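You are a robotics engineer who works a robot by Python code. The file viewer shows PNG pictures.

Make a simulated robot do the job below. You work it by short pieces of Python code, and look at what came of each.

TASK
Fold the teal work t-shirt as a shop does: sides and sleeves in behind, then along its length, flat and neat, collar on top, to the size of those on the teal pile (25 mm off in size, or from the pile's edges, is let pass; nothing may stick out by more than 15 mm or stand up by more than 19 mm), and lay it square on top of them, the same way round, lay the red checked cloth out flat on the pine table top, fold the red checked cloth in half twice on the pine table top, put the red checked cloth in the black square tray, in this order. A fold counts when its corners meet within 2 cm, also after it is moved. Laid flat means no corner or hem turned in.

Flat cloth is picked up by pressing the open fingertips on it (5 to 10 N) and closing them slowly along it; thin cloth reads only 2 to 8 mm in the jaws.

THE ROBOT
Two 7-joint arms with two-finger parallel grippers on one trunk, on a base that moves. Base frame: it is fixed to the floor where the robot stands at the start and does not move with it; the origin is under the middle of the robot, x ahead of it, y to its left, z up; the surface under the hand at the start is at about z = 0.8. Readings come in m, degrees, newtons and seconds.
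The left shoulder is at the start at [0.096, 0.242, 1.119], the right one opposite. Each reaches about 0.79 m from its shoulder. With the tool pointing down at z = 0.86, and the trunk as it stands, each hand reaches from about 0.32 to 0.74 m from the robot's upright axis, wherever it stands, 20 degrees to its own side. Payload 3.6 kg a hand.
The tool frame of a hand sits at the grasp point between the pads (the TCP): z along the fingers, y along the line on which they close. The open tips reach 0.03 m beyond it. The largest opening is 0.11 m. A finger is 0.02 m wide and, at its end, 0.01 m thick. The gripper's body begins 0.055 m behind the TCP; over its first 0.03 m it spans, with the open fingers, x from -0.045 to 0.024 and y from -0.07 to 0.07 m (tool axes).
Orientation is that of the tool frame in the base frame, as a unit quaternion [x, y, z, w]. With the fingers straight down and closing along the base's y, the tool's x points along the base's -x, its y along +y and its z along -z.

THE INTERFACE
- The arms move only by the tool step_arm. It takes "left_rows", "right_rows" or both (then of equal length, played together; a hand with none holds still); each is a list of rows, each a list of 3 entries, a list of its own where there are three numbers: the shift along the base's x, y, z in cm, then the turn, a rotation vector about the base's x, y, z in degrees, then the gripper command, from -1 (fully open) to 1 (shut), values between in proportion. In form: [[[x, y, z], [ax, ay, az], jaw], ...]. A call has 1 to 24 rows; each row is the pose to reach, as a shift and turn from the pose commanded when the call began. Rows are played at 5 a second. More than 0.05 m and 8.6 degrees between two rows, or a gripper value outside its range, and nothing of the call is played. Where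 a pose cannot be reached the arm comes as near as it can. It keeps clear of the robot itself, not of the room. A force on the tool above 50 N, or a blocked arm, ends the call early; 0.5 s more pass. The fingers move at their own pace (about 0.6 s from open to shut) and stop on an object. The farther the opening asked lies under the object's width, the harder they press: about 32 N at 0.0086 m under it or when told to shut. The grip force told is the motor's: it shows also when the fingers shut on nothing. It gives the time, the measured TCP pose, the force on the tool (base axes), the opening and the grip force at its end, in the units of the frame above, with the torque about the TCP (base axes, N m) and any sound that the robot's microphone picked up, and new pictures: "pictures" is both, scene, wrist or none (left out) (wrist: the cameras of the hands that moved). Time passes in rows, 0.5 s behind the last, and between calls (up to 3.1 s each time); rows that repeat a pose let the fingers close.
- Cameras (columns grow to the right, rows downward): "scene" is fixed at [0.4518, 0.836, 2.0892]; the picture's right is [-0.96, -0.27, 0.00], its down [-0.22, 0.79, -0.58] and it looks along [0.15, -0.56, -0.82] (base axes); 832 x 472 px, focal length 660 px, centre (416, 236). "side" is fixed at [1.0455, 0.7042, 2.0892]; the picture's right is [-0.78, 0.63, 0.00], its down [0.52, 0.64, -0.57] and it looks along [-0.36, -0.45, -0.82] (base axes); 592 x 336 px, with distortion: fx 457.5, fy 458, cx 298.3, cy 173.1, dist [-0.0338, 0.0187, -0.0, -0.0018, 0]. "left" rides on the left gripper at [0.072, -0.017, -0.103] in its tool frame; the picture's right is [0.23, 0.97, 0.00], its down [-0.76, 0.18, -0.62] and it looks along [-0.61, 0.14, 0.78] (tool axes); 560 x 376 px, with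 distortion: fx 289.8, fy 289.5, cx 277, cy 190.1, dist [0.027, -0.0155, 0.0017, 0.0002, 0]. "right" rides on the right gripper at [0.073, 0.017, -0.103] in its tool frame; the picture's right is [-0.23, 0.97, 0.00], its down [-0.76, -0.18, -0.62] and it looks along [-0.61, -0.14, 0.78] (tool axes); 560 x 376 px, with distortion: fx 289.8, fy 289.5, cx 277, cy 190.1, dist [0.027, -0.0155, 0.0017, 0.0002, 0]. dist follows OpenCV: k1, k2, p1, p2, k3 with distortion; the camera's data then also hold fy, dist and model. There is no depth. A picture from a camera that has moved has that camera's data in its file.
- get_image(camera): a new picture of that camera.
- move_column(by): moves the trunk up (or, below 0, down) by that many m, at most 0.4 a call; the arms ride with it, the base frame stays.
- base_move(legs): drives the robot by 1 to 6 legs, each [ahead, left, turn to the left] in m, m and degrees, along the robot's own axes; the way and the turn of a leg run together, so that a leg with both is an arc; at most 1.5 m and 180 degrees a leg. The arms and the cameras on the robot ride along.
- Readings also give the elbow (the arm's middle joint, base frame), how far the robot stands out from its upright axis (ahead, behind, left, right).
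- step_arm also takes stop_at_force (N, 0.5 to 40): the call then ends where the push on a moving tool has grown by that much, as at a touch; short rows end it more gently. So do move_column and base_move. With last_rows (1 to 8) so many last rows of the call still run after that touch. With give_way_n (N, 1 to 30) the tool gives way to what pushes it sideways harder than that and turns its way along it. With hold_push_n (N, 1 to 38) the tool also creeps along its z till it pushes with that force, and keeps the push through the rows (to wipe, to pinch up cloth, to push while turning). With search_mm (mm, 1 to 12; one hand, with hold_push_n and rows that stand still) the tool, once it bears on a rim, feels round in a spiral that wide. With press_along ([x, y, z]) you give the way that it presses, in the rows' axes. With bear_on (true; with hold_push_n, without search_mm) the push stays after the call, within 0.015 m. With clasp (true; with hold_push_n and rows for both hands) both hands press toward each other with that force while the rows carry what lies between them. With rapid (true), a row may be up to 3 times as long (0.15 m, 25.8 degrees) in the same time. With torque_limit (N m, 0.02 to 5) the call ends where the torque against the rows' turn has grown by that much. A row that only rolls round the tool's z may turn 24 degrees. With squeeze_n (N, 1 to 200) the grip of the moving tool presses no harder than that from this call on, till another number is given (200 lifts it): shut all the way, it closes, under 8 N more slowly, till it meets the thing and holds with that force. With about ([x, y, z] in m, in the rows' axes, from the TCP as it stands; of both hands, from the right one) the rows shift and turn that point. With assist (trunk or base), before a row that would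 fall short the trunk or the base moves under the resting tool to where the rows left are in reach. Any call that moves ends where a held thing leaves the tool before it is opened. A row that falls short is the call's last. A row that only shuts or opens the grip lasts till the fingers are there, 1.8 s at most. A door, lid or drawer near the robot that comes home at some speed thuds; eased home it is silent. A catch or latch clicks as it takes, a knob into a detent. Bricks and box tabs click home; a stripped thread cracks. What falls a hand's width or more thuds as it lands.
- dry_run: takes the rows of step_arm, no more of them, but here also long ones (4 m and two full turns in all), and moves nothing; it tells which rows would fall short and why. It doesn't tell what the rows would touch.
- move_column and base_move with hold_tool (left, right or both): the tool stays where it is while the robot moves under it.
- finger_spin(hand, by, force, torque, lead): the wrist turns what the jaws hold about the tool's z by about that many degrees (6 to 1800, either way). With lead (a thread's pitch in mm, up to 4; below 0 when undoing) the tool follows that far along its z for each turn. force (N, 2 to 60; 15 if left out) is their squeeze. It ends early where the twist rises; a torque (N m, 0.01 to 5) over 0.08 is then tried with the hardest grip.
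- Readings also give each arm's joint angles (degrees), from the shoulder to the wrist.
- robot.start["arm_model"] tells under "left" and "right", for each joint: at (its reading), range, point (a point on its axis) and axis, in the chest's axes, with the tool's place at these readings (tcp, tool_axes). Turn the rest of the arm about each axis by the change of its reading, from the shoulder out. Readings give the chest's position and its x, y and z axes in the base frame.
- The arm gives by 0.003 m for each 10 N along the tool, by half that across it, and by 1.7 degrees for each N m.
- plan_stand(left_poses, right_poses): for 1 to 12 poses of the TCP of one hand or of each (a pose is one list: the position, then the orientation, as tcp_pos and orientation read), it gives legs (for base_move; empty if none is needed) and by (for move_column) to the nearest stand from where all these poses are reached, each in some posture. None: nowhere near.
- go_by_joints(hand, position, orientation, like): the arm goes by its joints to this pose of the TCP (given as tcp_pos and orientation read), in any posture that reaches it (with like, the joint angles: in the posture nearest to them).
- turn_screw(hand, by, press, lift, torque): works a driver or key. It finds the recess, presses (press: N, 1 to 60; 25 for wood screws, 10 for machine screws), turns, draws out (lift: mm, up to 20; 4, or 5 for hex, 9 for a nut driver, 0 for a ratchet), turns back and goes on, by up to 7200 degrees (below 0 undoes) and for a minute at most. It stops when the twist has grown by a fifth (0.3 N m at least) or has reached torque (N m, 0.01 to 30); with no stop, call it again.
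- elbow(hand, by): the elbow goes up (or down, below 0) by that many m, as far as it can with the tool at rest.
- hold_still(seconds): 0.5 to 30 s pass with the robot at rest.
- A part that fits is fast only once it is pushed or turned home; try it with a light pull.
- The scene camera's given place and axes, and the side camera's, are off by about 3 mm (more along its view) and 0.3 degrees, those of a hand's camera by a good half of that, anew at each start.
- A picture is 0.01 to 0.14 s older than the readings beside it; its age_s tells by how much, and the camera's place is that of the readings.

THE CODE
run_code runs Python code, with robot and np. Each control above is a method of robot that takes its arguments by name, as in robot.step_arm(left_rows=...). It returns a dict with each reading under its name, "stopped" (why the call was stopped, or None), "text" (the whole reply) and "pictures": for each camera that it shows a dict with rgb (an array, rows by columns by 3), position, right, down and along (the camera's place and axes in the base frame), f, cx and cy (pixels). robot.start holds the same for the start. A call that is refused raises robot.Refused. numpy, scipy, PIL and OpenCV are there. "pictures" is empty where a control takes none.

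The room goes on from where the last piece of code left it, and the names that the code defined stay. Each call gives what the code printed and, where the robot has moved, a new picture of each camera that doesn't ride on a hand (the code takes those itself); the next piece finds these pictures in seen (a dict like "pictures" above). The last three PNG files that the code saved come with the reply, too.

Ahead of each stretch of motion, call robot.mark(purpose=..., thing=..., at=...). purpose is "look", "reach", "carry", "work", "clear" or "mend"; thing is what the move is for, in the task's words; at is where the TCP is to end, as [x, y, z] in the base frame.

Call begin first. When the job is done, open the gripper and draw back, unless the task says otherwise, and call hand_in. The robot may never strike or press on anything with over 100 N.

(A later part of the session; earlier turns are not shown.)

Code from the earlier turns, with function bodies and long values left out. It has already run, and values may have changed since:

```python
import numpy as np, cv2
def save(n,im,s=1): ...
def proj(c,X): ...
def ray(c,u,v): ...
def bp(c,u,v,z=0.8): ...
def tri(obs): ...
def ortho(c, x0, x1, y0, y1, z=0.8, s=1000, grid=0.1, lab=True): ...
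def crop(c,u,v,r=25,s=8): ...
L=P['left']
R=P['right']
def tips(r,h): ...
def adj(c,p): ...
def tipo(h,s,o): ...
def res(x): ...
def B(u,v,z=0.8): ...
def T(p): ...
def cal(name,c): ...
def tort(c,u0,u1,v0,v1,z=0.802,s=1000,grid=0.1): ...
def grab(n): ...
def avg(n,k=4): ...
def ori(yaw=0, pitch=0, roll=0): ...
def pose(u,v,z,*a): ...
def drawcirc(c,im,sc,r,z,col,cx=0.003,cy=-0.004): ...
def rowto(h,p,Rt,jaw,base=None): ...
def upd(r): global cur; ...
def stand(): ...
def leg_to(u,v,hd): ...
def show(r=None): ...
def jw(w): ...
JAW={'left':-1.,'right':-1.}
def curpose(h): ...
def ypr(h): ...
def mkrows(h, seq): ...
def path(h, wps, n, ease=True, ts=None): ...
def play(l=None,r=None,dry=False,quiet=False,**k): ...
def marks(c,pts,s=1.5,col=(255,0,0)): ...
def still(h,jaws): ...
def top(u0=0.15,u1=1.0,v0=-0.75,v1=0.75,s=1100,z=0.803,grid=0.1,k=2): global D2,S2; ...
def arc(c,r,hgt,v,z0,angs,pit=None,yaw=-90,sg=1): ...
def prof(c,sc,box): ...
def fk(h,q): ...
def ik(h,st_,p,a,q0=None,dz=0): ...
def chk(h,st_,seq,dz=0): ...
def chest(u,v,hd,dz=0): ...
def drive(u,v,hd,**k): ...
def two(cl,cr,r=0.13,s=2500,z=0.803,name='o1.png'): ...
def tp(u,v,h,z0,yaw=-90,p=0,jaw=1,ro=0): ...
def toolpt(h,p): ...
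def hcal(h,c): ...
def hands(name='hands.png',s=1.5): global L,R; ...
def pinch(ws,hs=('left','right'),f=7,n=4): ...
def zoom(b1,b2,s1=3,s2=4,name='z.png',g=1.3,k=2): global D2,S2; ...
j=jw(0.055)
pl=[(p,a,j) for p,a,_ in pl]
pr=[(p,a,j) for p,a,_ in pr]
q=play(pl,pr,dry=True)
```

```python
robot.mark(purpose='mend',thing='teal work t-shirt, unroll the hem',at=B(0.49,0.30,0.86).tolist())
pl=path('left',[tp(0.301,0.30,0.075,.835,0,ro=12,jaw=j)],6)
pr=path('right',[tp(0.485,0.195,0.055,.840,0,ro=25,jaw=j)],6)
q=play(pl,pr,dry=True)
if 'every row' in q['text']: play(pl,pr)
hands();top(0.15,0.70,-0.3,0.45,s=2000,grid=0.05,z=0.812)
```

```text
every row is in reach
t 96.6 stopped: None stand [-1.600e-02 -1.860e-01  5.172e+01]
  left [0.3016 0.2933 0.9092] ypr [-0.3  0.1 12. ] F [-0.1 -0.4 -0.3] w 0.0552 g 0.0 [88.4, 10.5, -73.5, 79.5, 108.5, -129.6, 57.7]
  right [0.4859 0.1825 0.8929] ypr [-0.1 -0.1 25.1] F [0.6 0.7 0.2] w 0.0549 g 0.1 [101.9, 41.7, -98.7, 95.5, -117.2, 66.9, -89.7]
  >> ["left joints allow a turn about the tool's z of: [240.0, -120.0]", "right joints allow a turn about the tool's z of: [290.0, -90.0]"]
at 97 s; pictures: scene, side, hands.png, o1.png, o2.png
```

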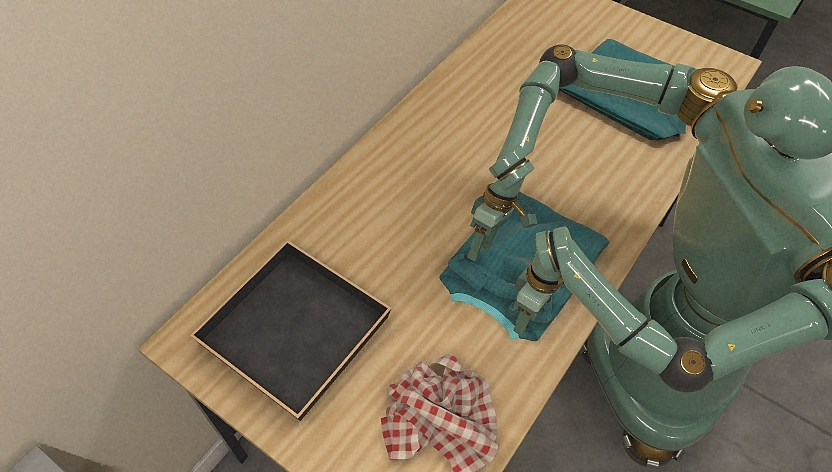

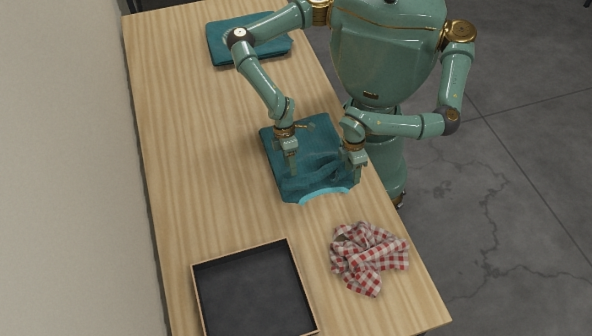

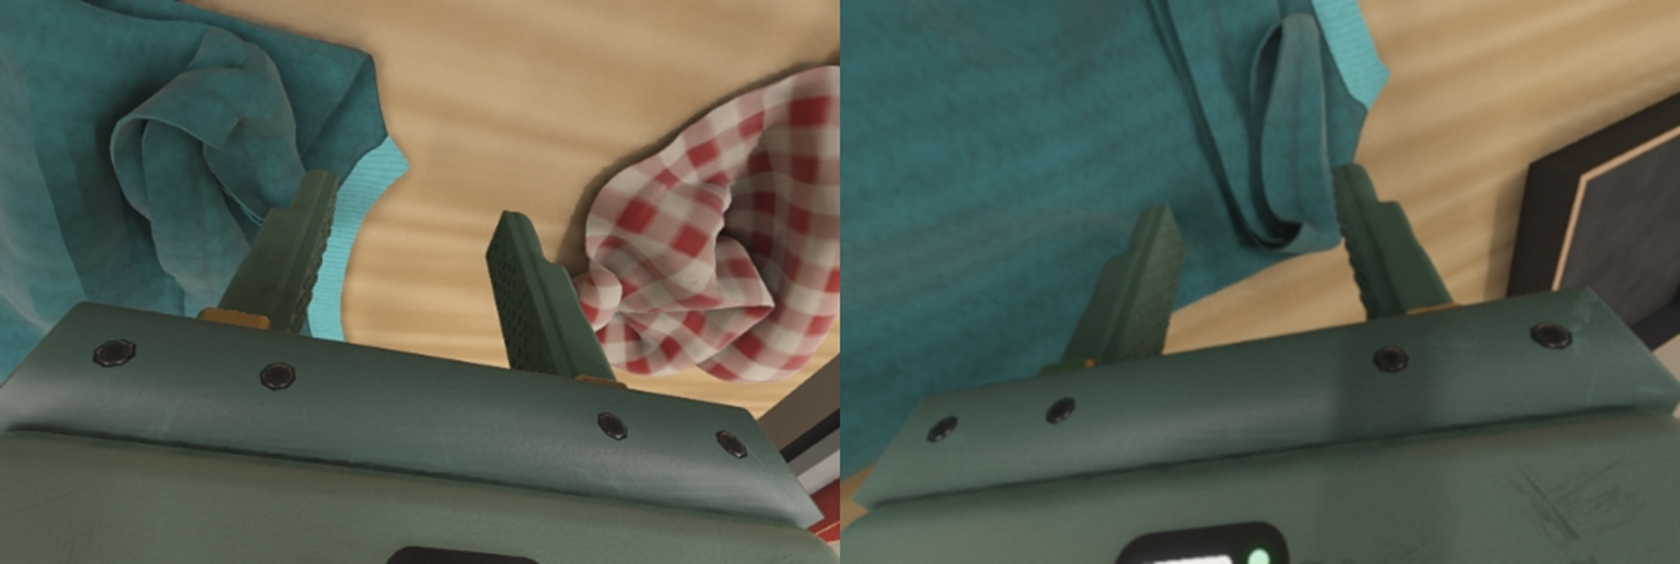

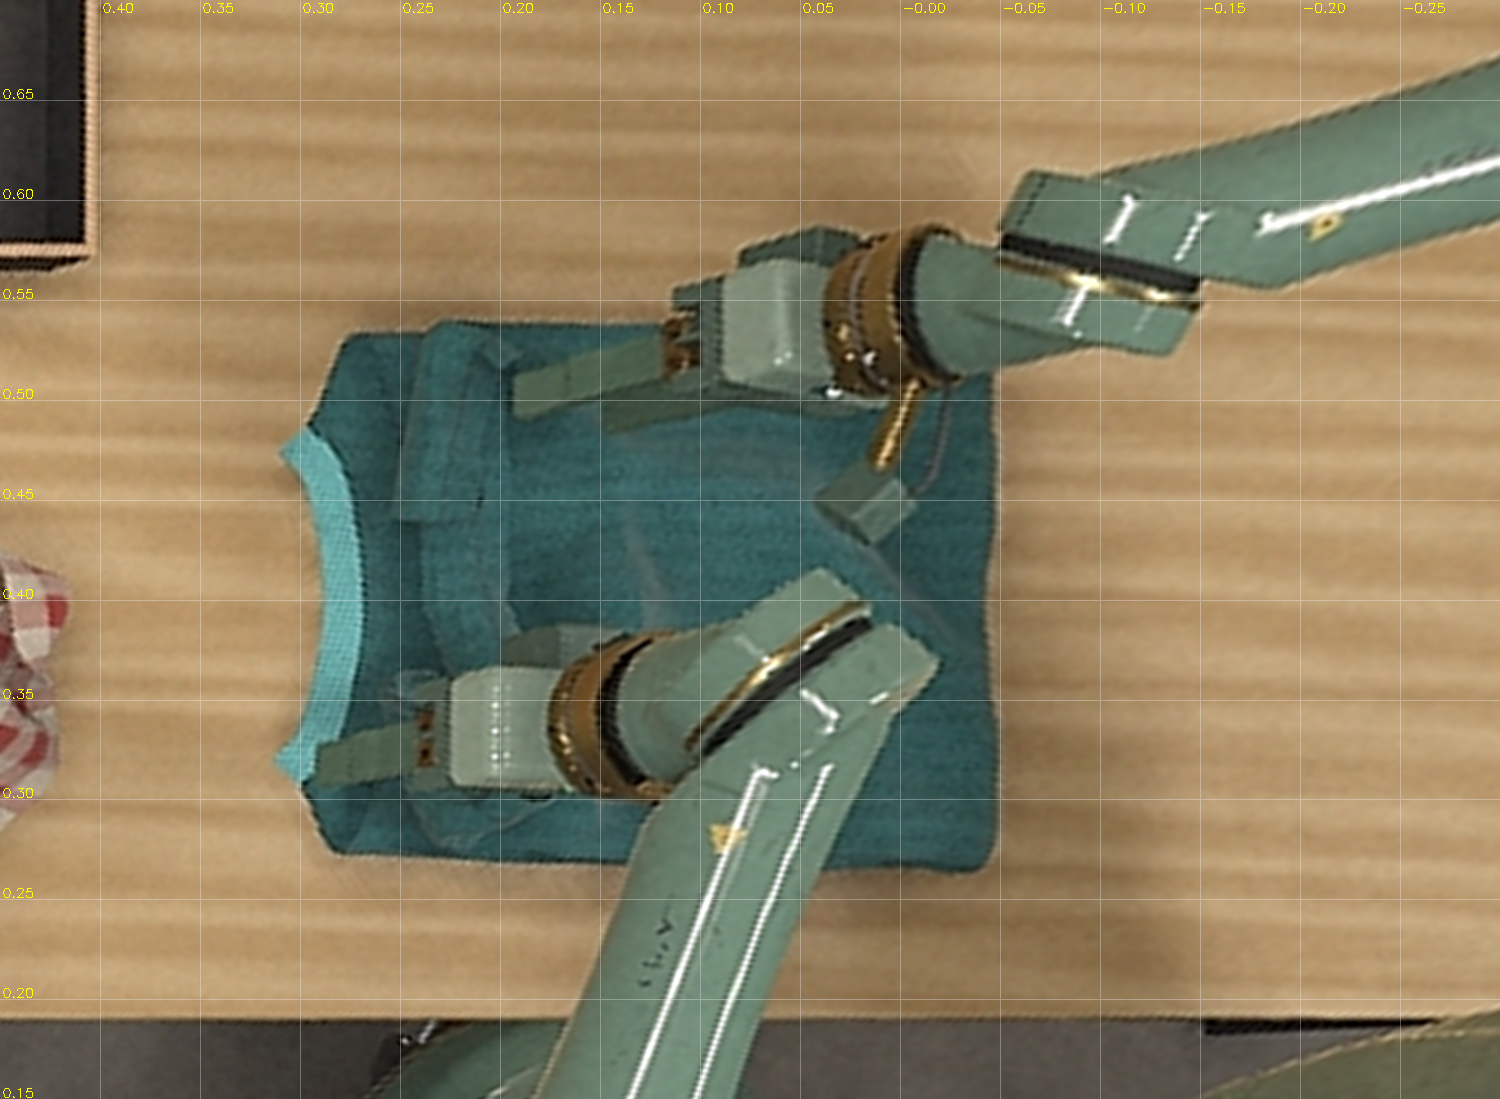

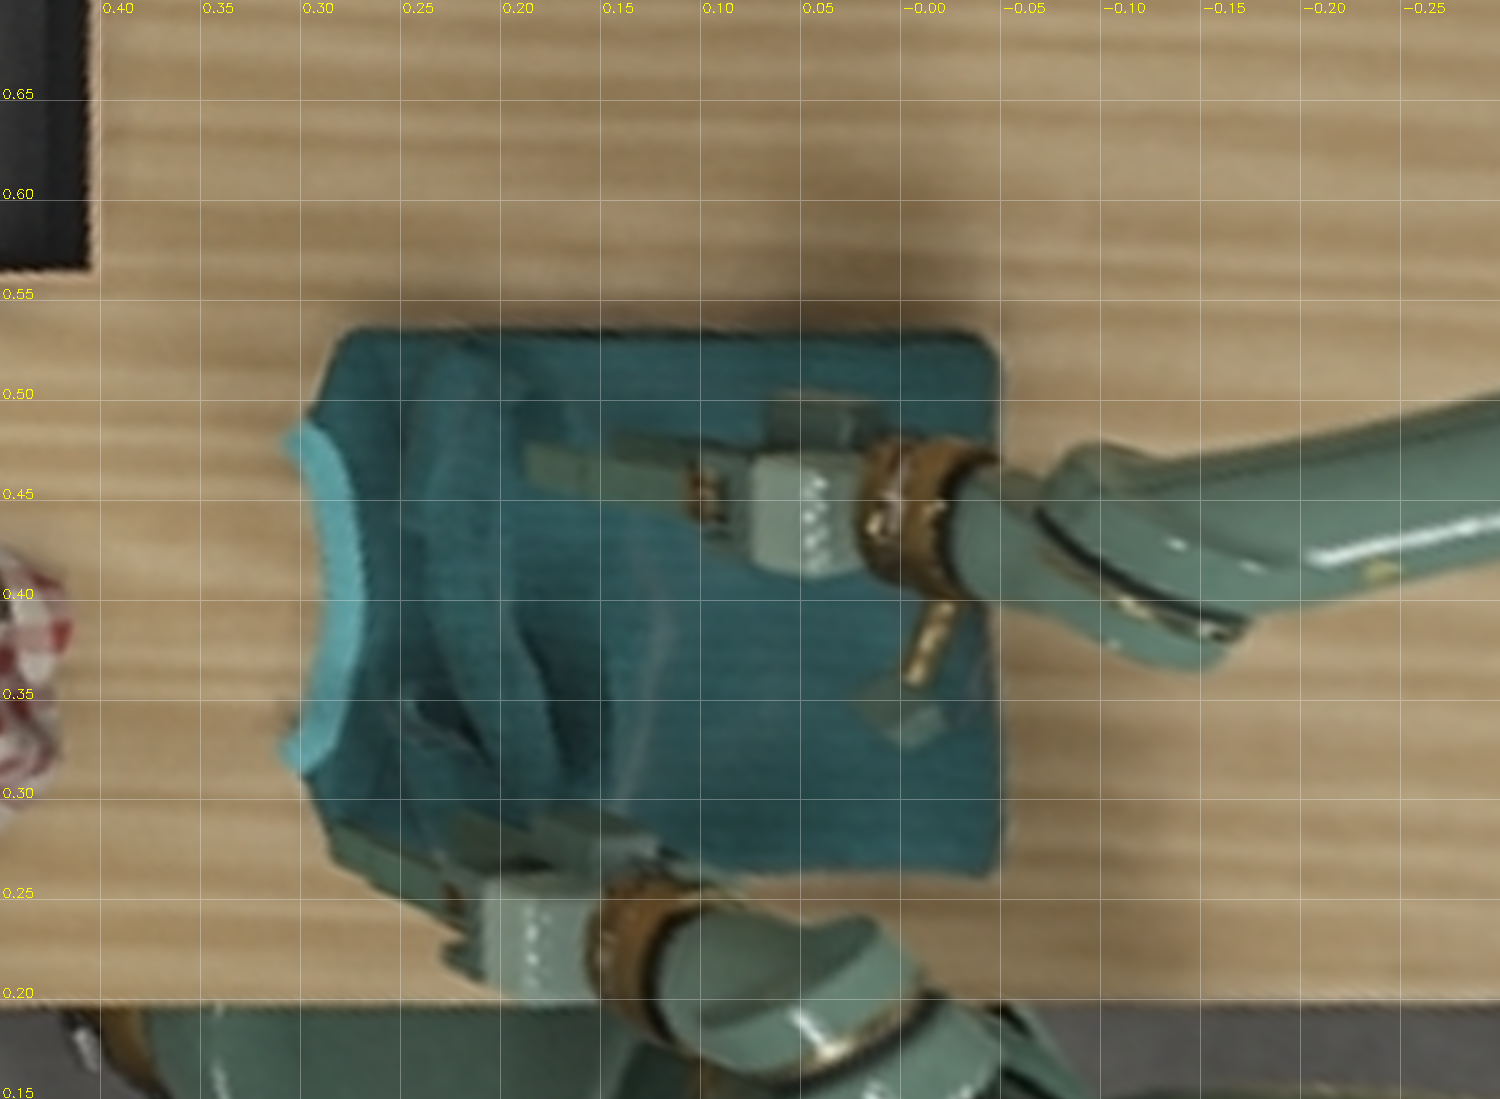

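```python
pl=path('left',[tp(0.308,0.235,0.085,.835,0,ro=20,jaw=j),tp(0.314,0.182,0.06,.835,0,ro=25,jaw=j),tp(0.314,0.18,0.026,.835,0,ro=25,jaw=j)],8)
pr=path('right',[tp(0.487,0.182,0.024,.840,0,ro=25,jaw=j)],8)
q=play(pl,pr,dry=True)
if 'every row' in q['text']:
    play(pl,pr)
    pl=path('left',[tp(0.312,0.22,0.024,.835,0,ro=25,jaw=j),tp(0.308,0.275,0.024,.835,0,ro=25,jaw=j)],8)
    pr=path('right',[tp(0.489,0.215,0.022,.840,0,ro=25,jaw=j),tp(0.492,0.268,0.022,.840,0,ro=25,jaw=j)],8)
    q=play(pl,pr,dry=True)
    if 'every row' in q['text']: play(pl,pr)
hands();top(0.15,0.70,-0.3,0.45,s=2000,grid=0.05,z=0.812)
```

```text
every row is in reach
t 98.7 stopped: None stand [-1.600e-02 -1.860e-01  5.172e+01]
  left [0.3138 0.1669 0.8587] ypr [-0.1 -0.1 24.8] F [-0.  -0.2 -0.2] w 0.0552 g 0.0 [88.4, -2.5, -90.7, 88.2, 105.1, -132.6, 85.1]
  right [0.4863 0.169  0.8608] ypr [-0.1 -0.  25. ] F [0.6 0.6 0.4] w 0.0549 g 0.1 [98.4, 43.4, -99.6, 97.0, -119.9, 63.5, -87.6]
  >> ["left joints allow a turn about the tool's z of: [260.0, -90.0]", "right joints allow a turn about the tool's z of: [290.0, -90.0]"]
every row is in reach
t 100.9 stopped: None stand [-1.600e-02 -1.860e-01  5.172e+01]
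  left [0.3083 0.2633 0.8567] ypr [-0.2  0.1 25. ] F [ 0.2 -1.2 -0.1] w 0.0552 g 0.1 [85.9, 6.5, -84.7, 83.7, 95.1, -126.6, 66.5]
  right [0.4916 0.2557 0.8595] ypr [-0.1  0.1 25.1] F [ 0.3 -0.4  0.2] w 0.0549 g 0.1 [97.1, 27.4, -97.4, 73.5, -113.3, 63.8, -97.2]
  >> ["left joints allow a turn about the tool's z of: [240.0, -100.0]", "right joints allow a turn about the tool's z of: [290.0, -70.0]"]
at 101 s; pictures: scene, side, hands.png, o1.png, o2.png
```

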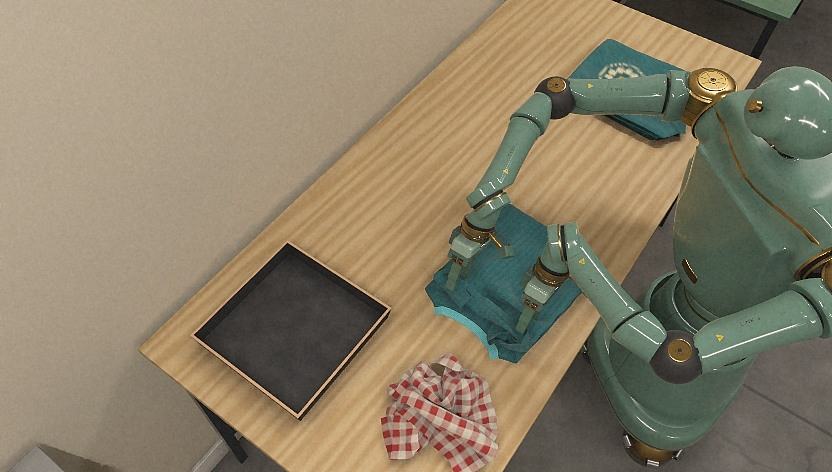

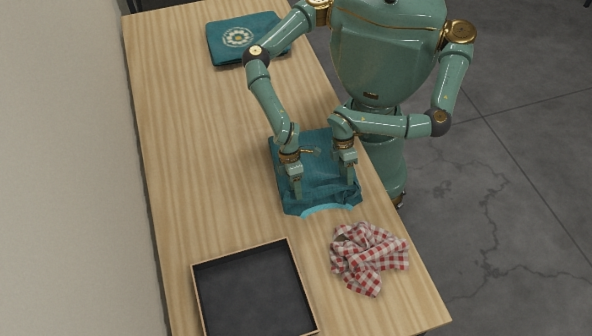

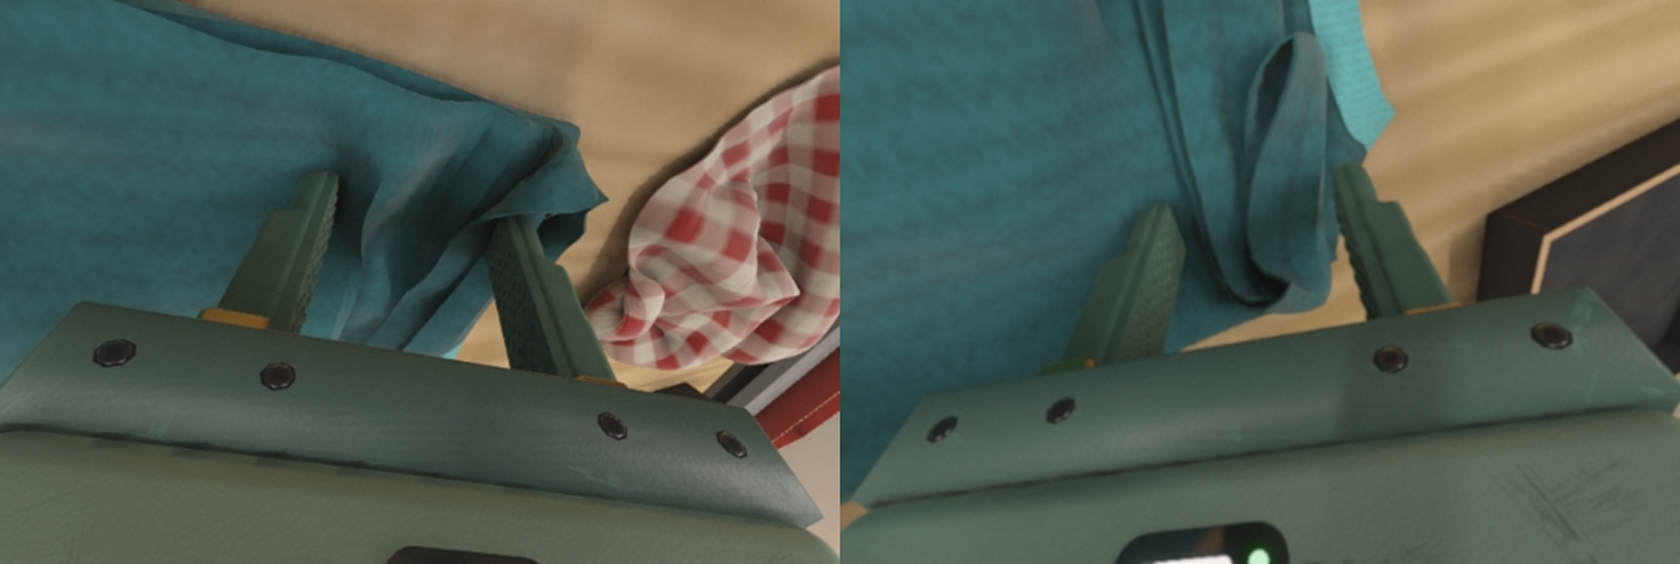

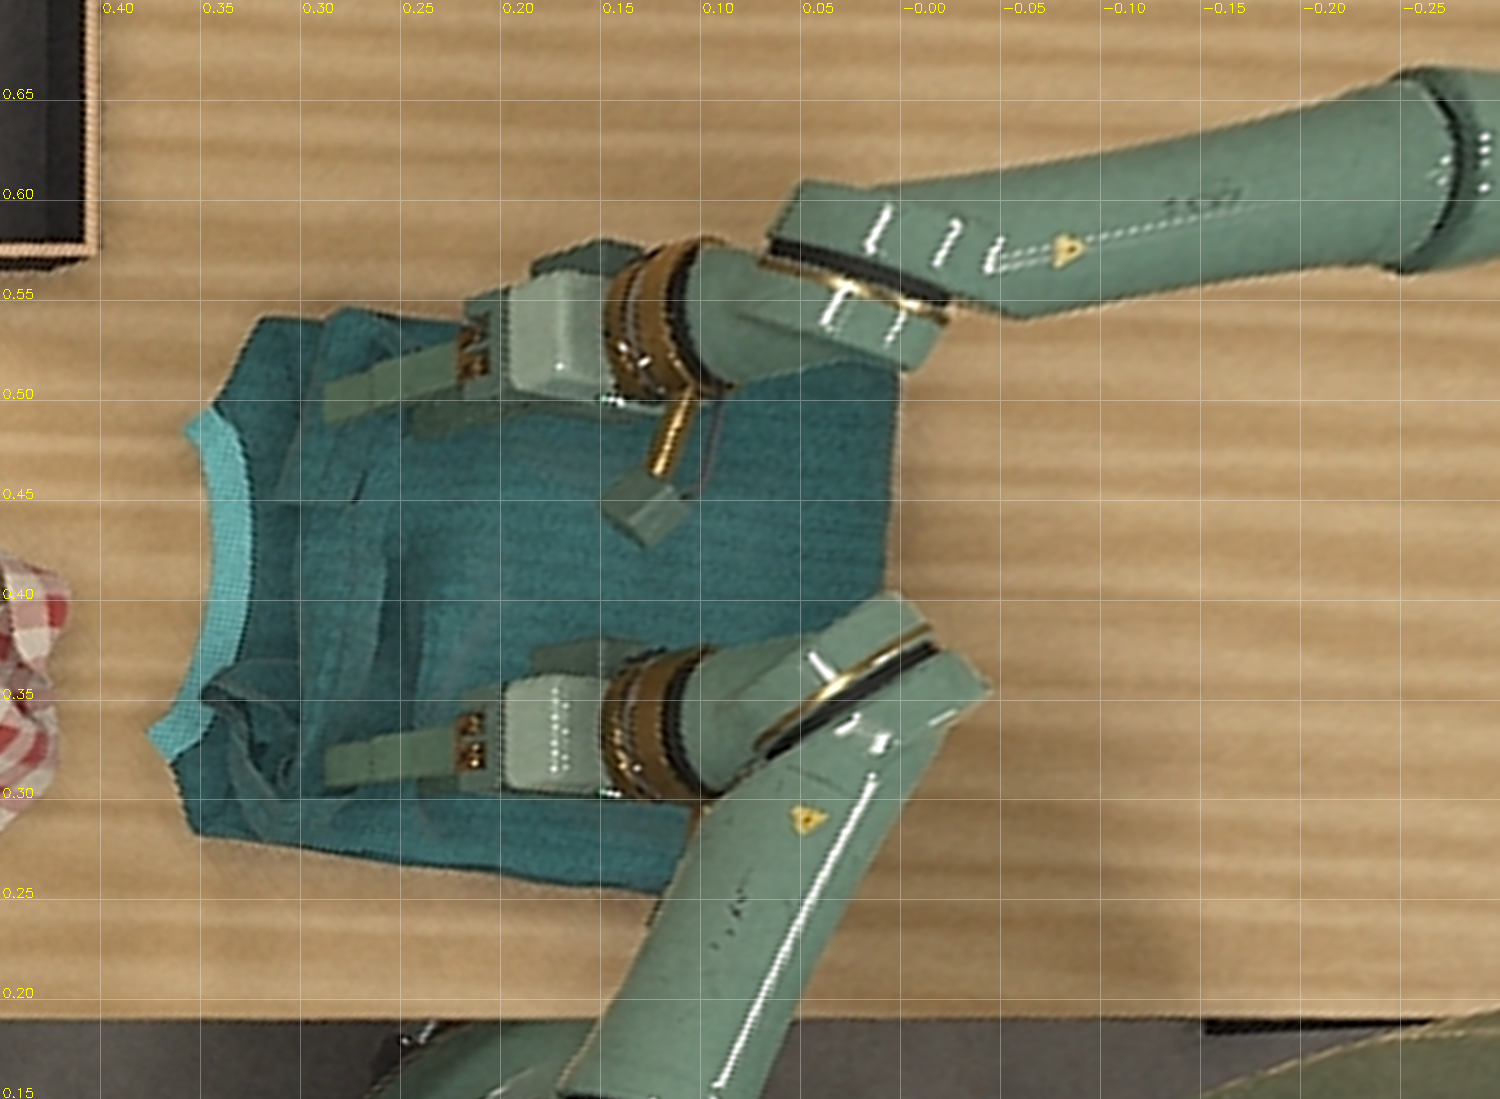

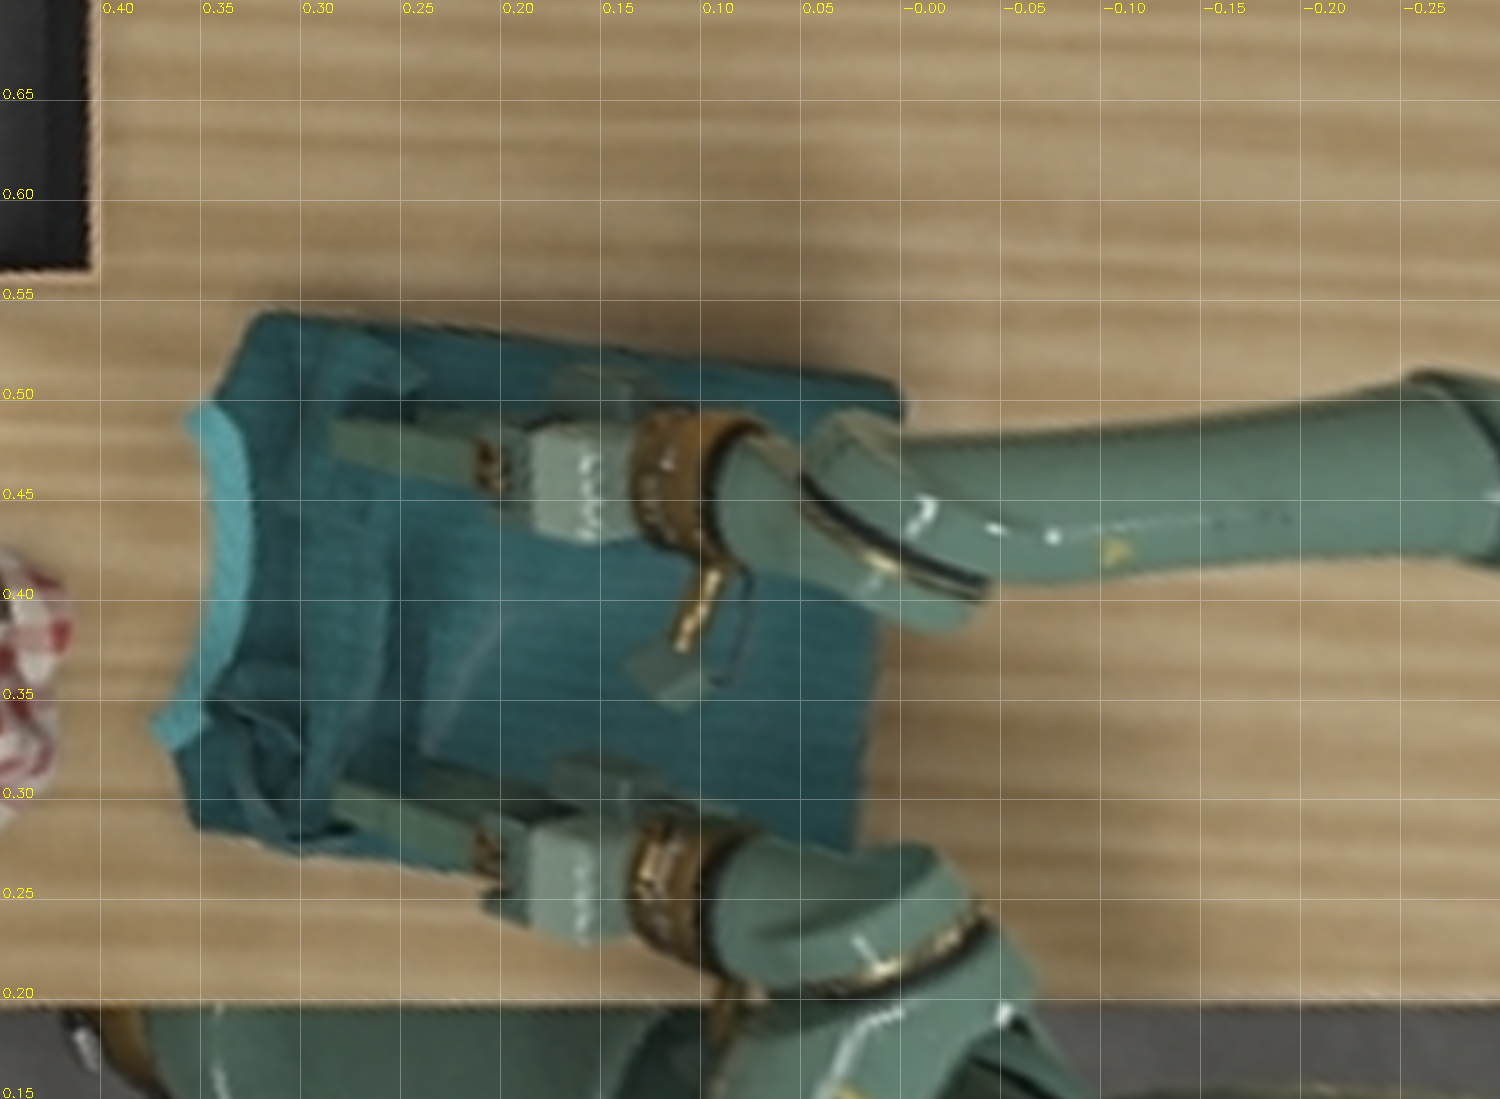

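```python
two((0.33,0.27),(0.49,0.27),r=0.11,s=3500,z=0.822)
save('c.png',np.clip(np.hstack([cv2.resize(L['rgb'][20:250,160:430],None,fx=3.4,fy=3.4,interpolation=cv2.INTER_CUBIC),cv2.resize(R['rgb'][0:230,140:410],None,fx=3.4,fy=3.4,interpolation=cv2.INTER_CUBIC)])*1.5,0,255).astype(np.uint8))
```

```text
at 101 s; pictures: o1.png, c.png
```

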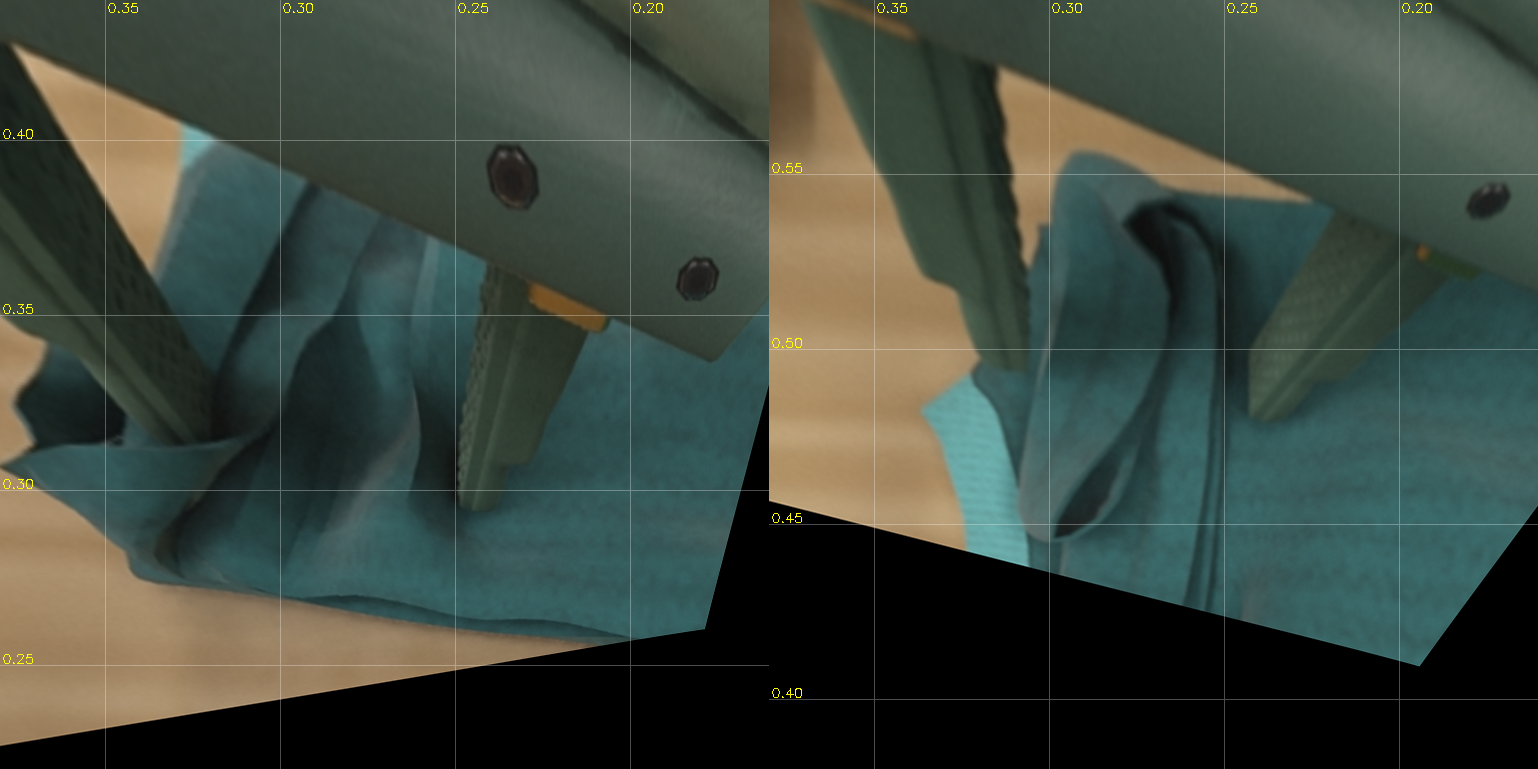

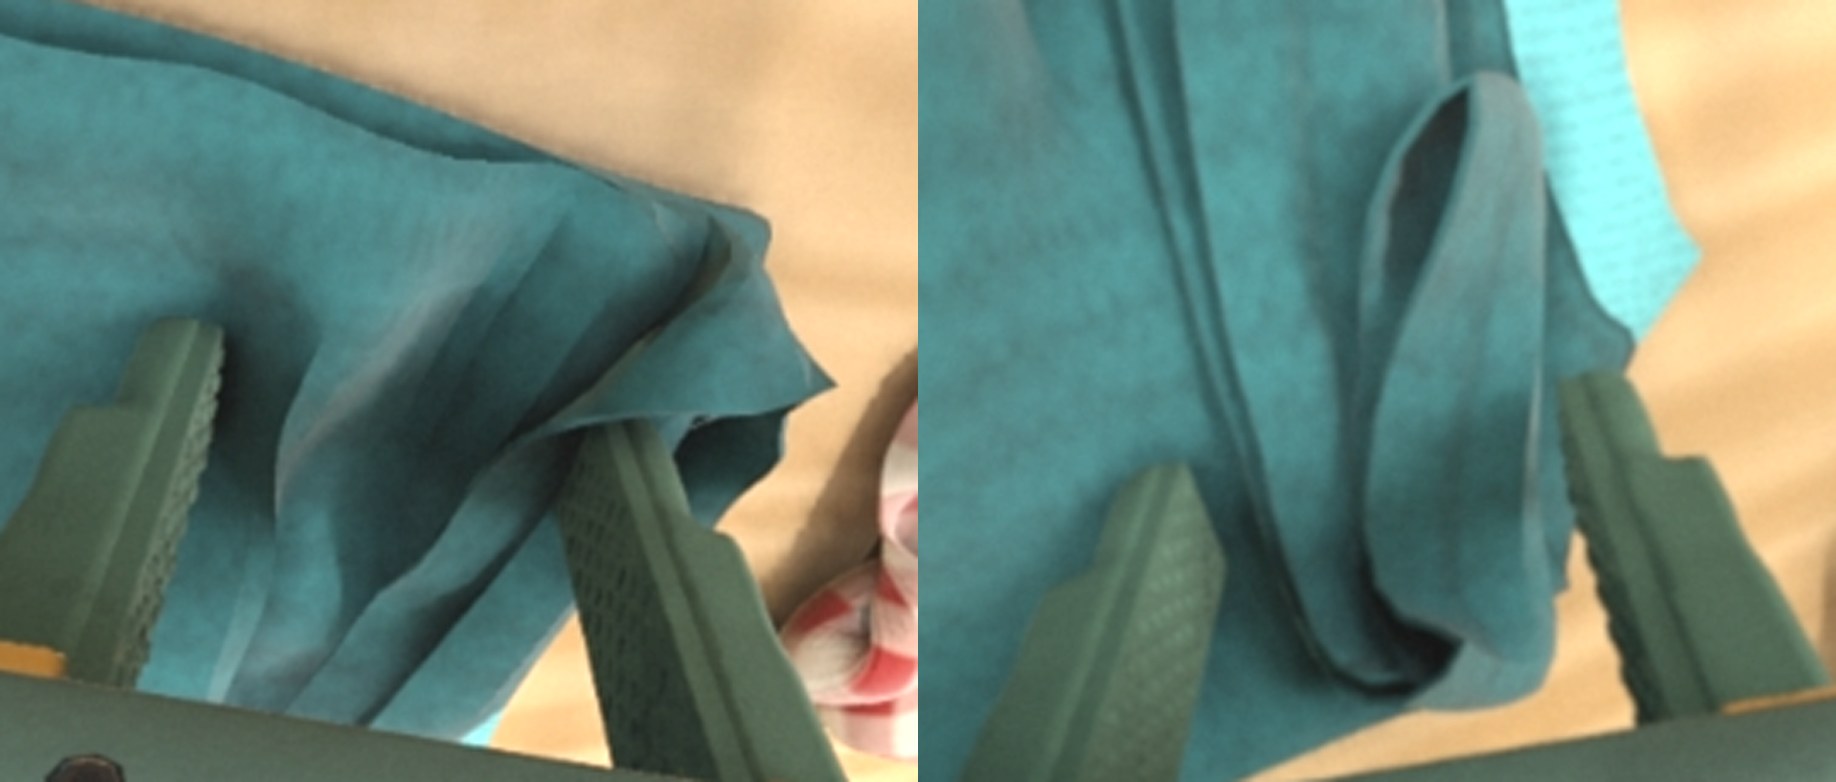

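```python
jc=jw(0.004)
pl=path('left',[tp(0.308,0.268,0.072,.835,0,ro=22,jaw=j),tp(0.314,0.236,0.06,.835,0,ro=12,jaw=jc),tp(0.318,0.232,0.016,.835,0,ro=7,jaw=jc)],10,ts=[0.35,0.7,1],ease=False)
pr=path('right',[tp(0.492,0.258,0.05,.840,0,ro=22,jaw=j),tp(0.492,0.231,0.045,.840,0,ro=12,jaw=jc),tp(0.492,0.230,0.016,.840,0,ro=7,jaw=jc)],10,ts=[0.35,0.7,1],ease=False)
q=play(pl,pr,dry=True)
if 'every row' in q['text']:
    play(pl,pr)
    play(still('left',[jc]*5),still('right',[jc]*5),hold_push_n=4)
hands()
```

```text
every row is in reach
t 103.8 stopped: None stand [-1.600e-02 -1.860e-01  5.172e+01]
  left [0.318  0.2277 0.8507] ypr [ 0.2 -0.3  7. ] F [-0.2 -0.3 -0.2] w 0.0041 g 0.0 [82.7, 5.0, -77.0, 78.6, 104.3, -122.6, 60.1]
  right [0.4921 0.2263 0.8555] ypr [0.1 0.  6.7] F [-0.3 -0.   0.1] w 0.0036 g 0.1 [102.2, 20.9, -104.7, 64.4, -108.0, 82.8, -109.2]
  >> ["left joints allow a turn about the tool's z of: [240.0, -120.0]", "right joints allow a turn about the tool's z of: [300.0, -60.0]"]
t 105.3 stopped: None stand [-1.600e-02 -1.860e-01  5.172e+01]
  left [0.3177 0.2287 0.8438] ypr [ 0.2 -0.3  7. ] F [ 0.6 -0.3  0.5] w 0.0041 g 0.1 [81.9, 5.1, -77.1, 78.3, 103.0, -121.8, 59.3]
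  right [0.4928 0.2272 0.8484] ypr [0.1 0.  6.8] F [-0.1  0.1  0.5] w 0.0036 g 0.0 [101.3, 20.5, -104.8, 63.6, -108.0, 82.1, -109.2]
  >> ["left joints allow a turn about the tool's z of: [230.0, -120.0]", "right joints allow a turn about the tool's z of: [300.0, -60.0]"]
at 105 s; pictures: scene, side, hands.png
```

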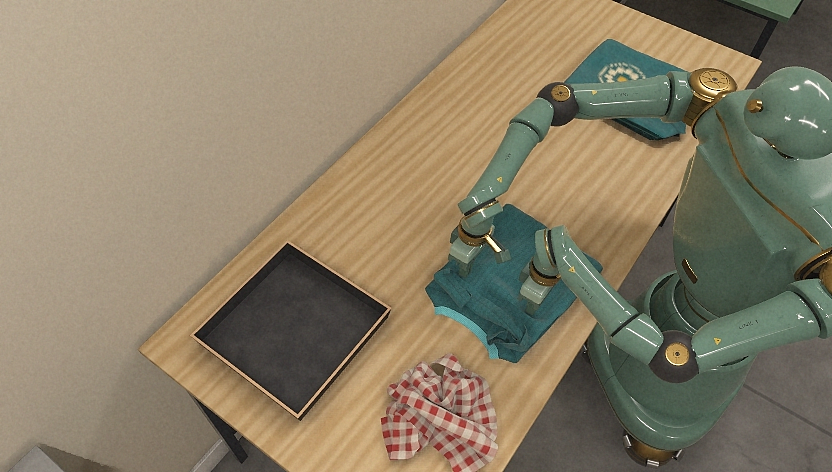

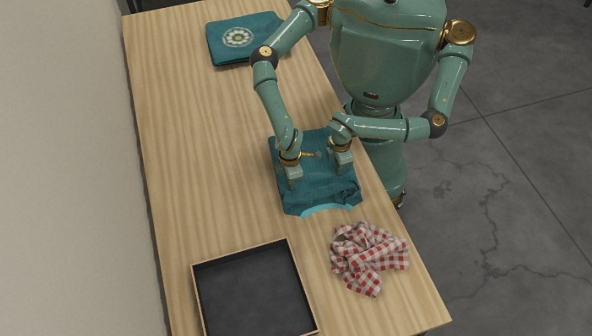

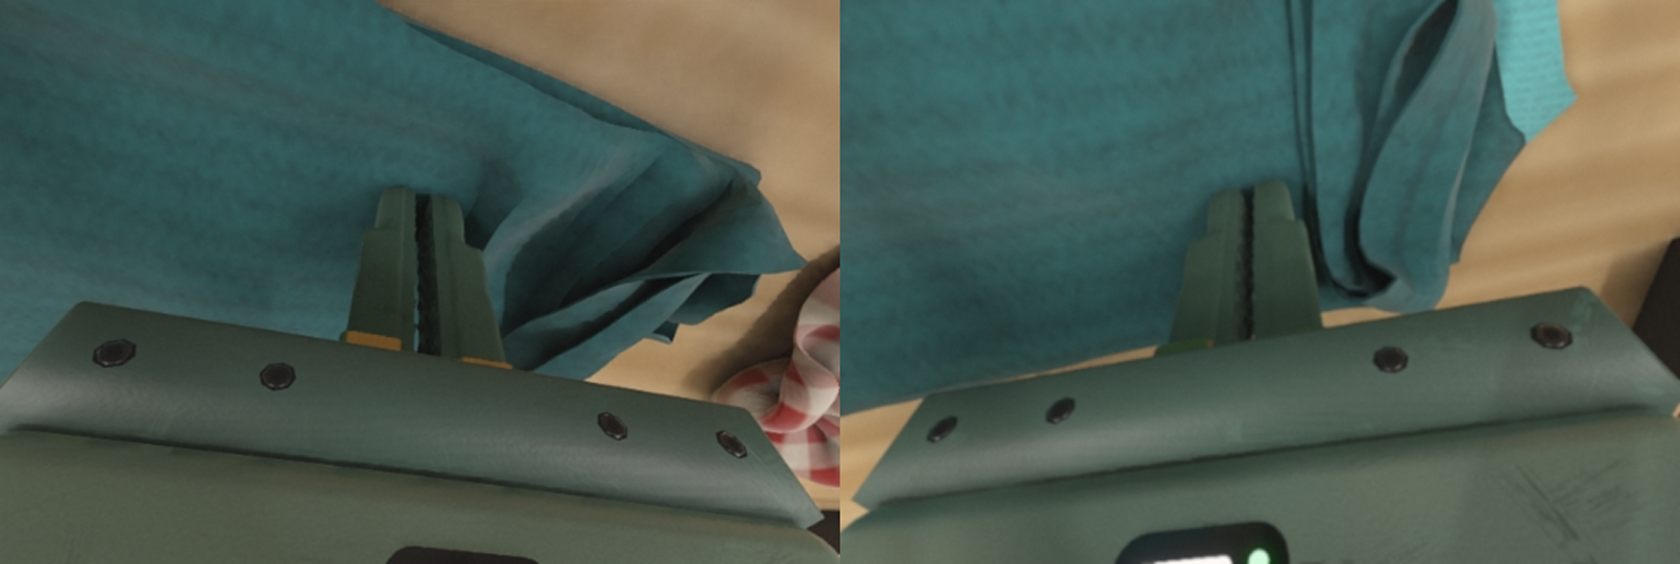

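```python
def spread(h,ws,pre=5):
    p,_=curpose(h);a=ypr(h);w0=0.055*(1-JAW[h])
    return [(p,a,JAW[h])]*pre+[(p+[0,0,(w-w0)/2*abs(np.sin(np.radians(a[2])))*0.8],a,jw(w)) for w in ws]
ws=[0.016,0.026,0.036,0.046,0.056,0.066,0.076,0.086,0.096,0.106]
play(spread('left',ws),spread('right',ws),hold_push_n=4)
hands();top(0.15,0.70,-0.3,0.45,s=2000,grid=0.05,z=0.812)
```

```text
t 108.8 stopped: None stand [-1.600e-02 -1.860e-01  5.172e+01]
  left [0.3177 0.2302 0.8442] ypr [ 0.3 -0.2  6.8] F [0.  1.6 4.5] w 0.1057 g 0.0 [82.0, 5.1, -77.0, 77.8, 103.1, -121.6, 58.9]
  right [0.4916 0.2284 0.8487] ypr [0.1 0.  6.7] F [-0.2  1.5  4.9] w 0.1057 g 0.0 [101.3, 20.1, -104.8, 63.0, -108.0, 82.2, -109.5]
  >> ["left joints allow a turn about the tool's z of: [230.0, -120.0]", "right joints allow a turn about the tool's z of: [300.0, -60.0]"]
at 109 s; pictures: scene, side, hands.png, o1.png, o2.png
```

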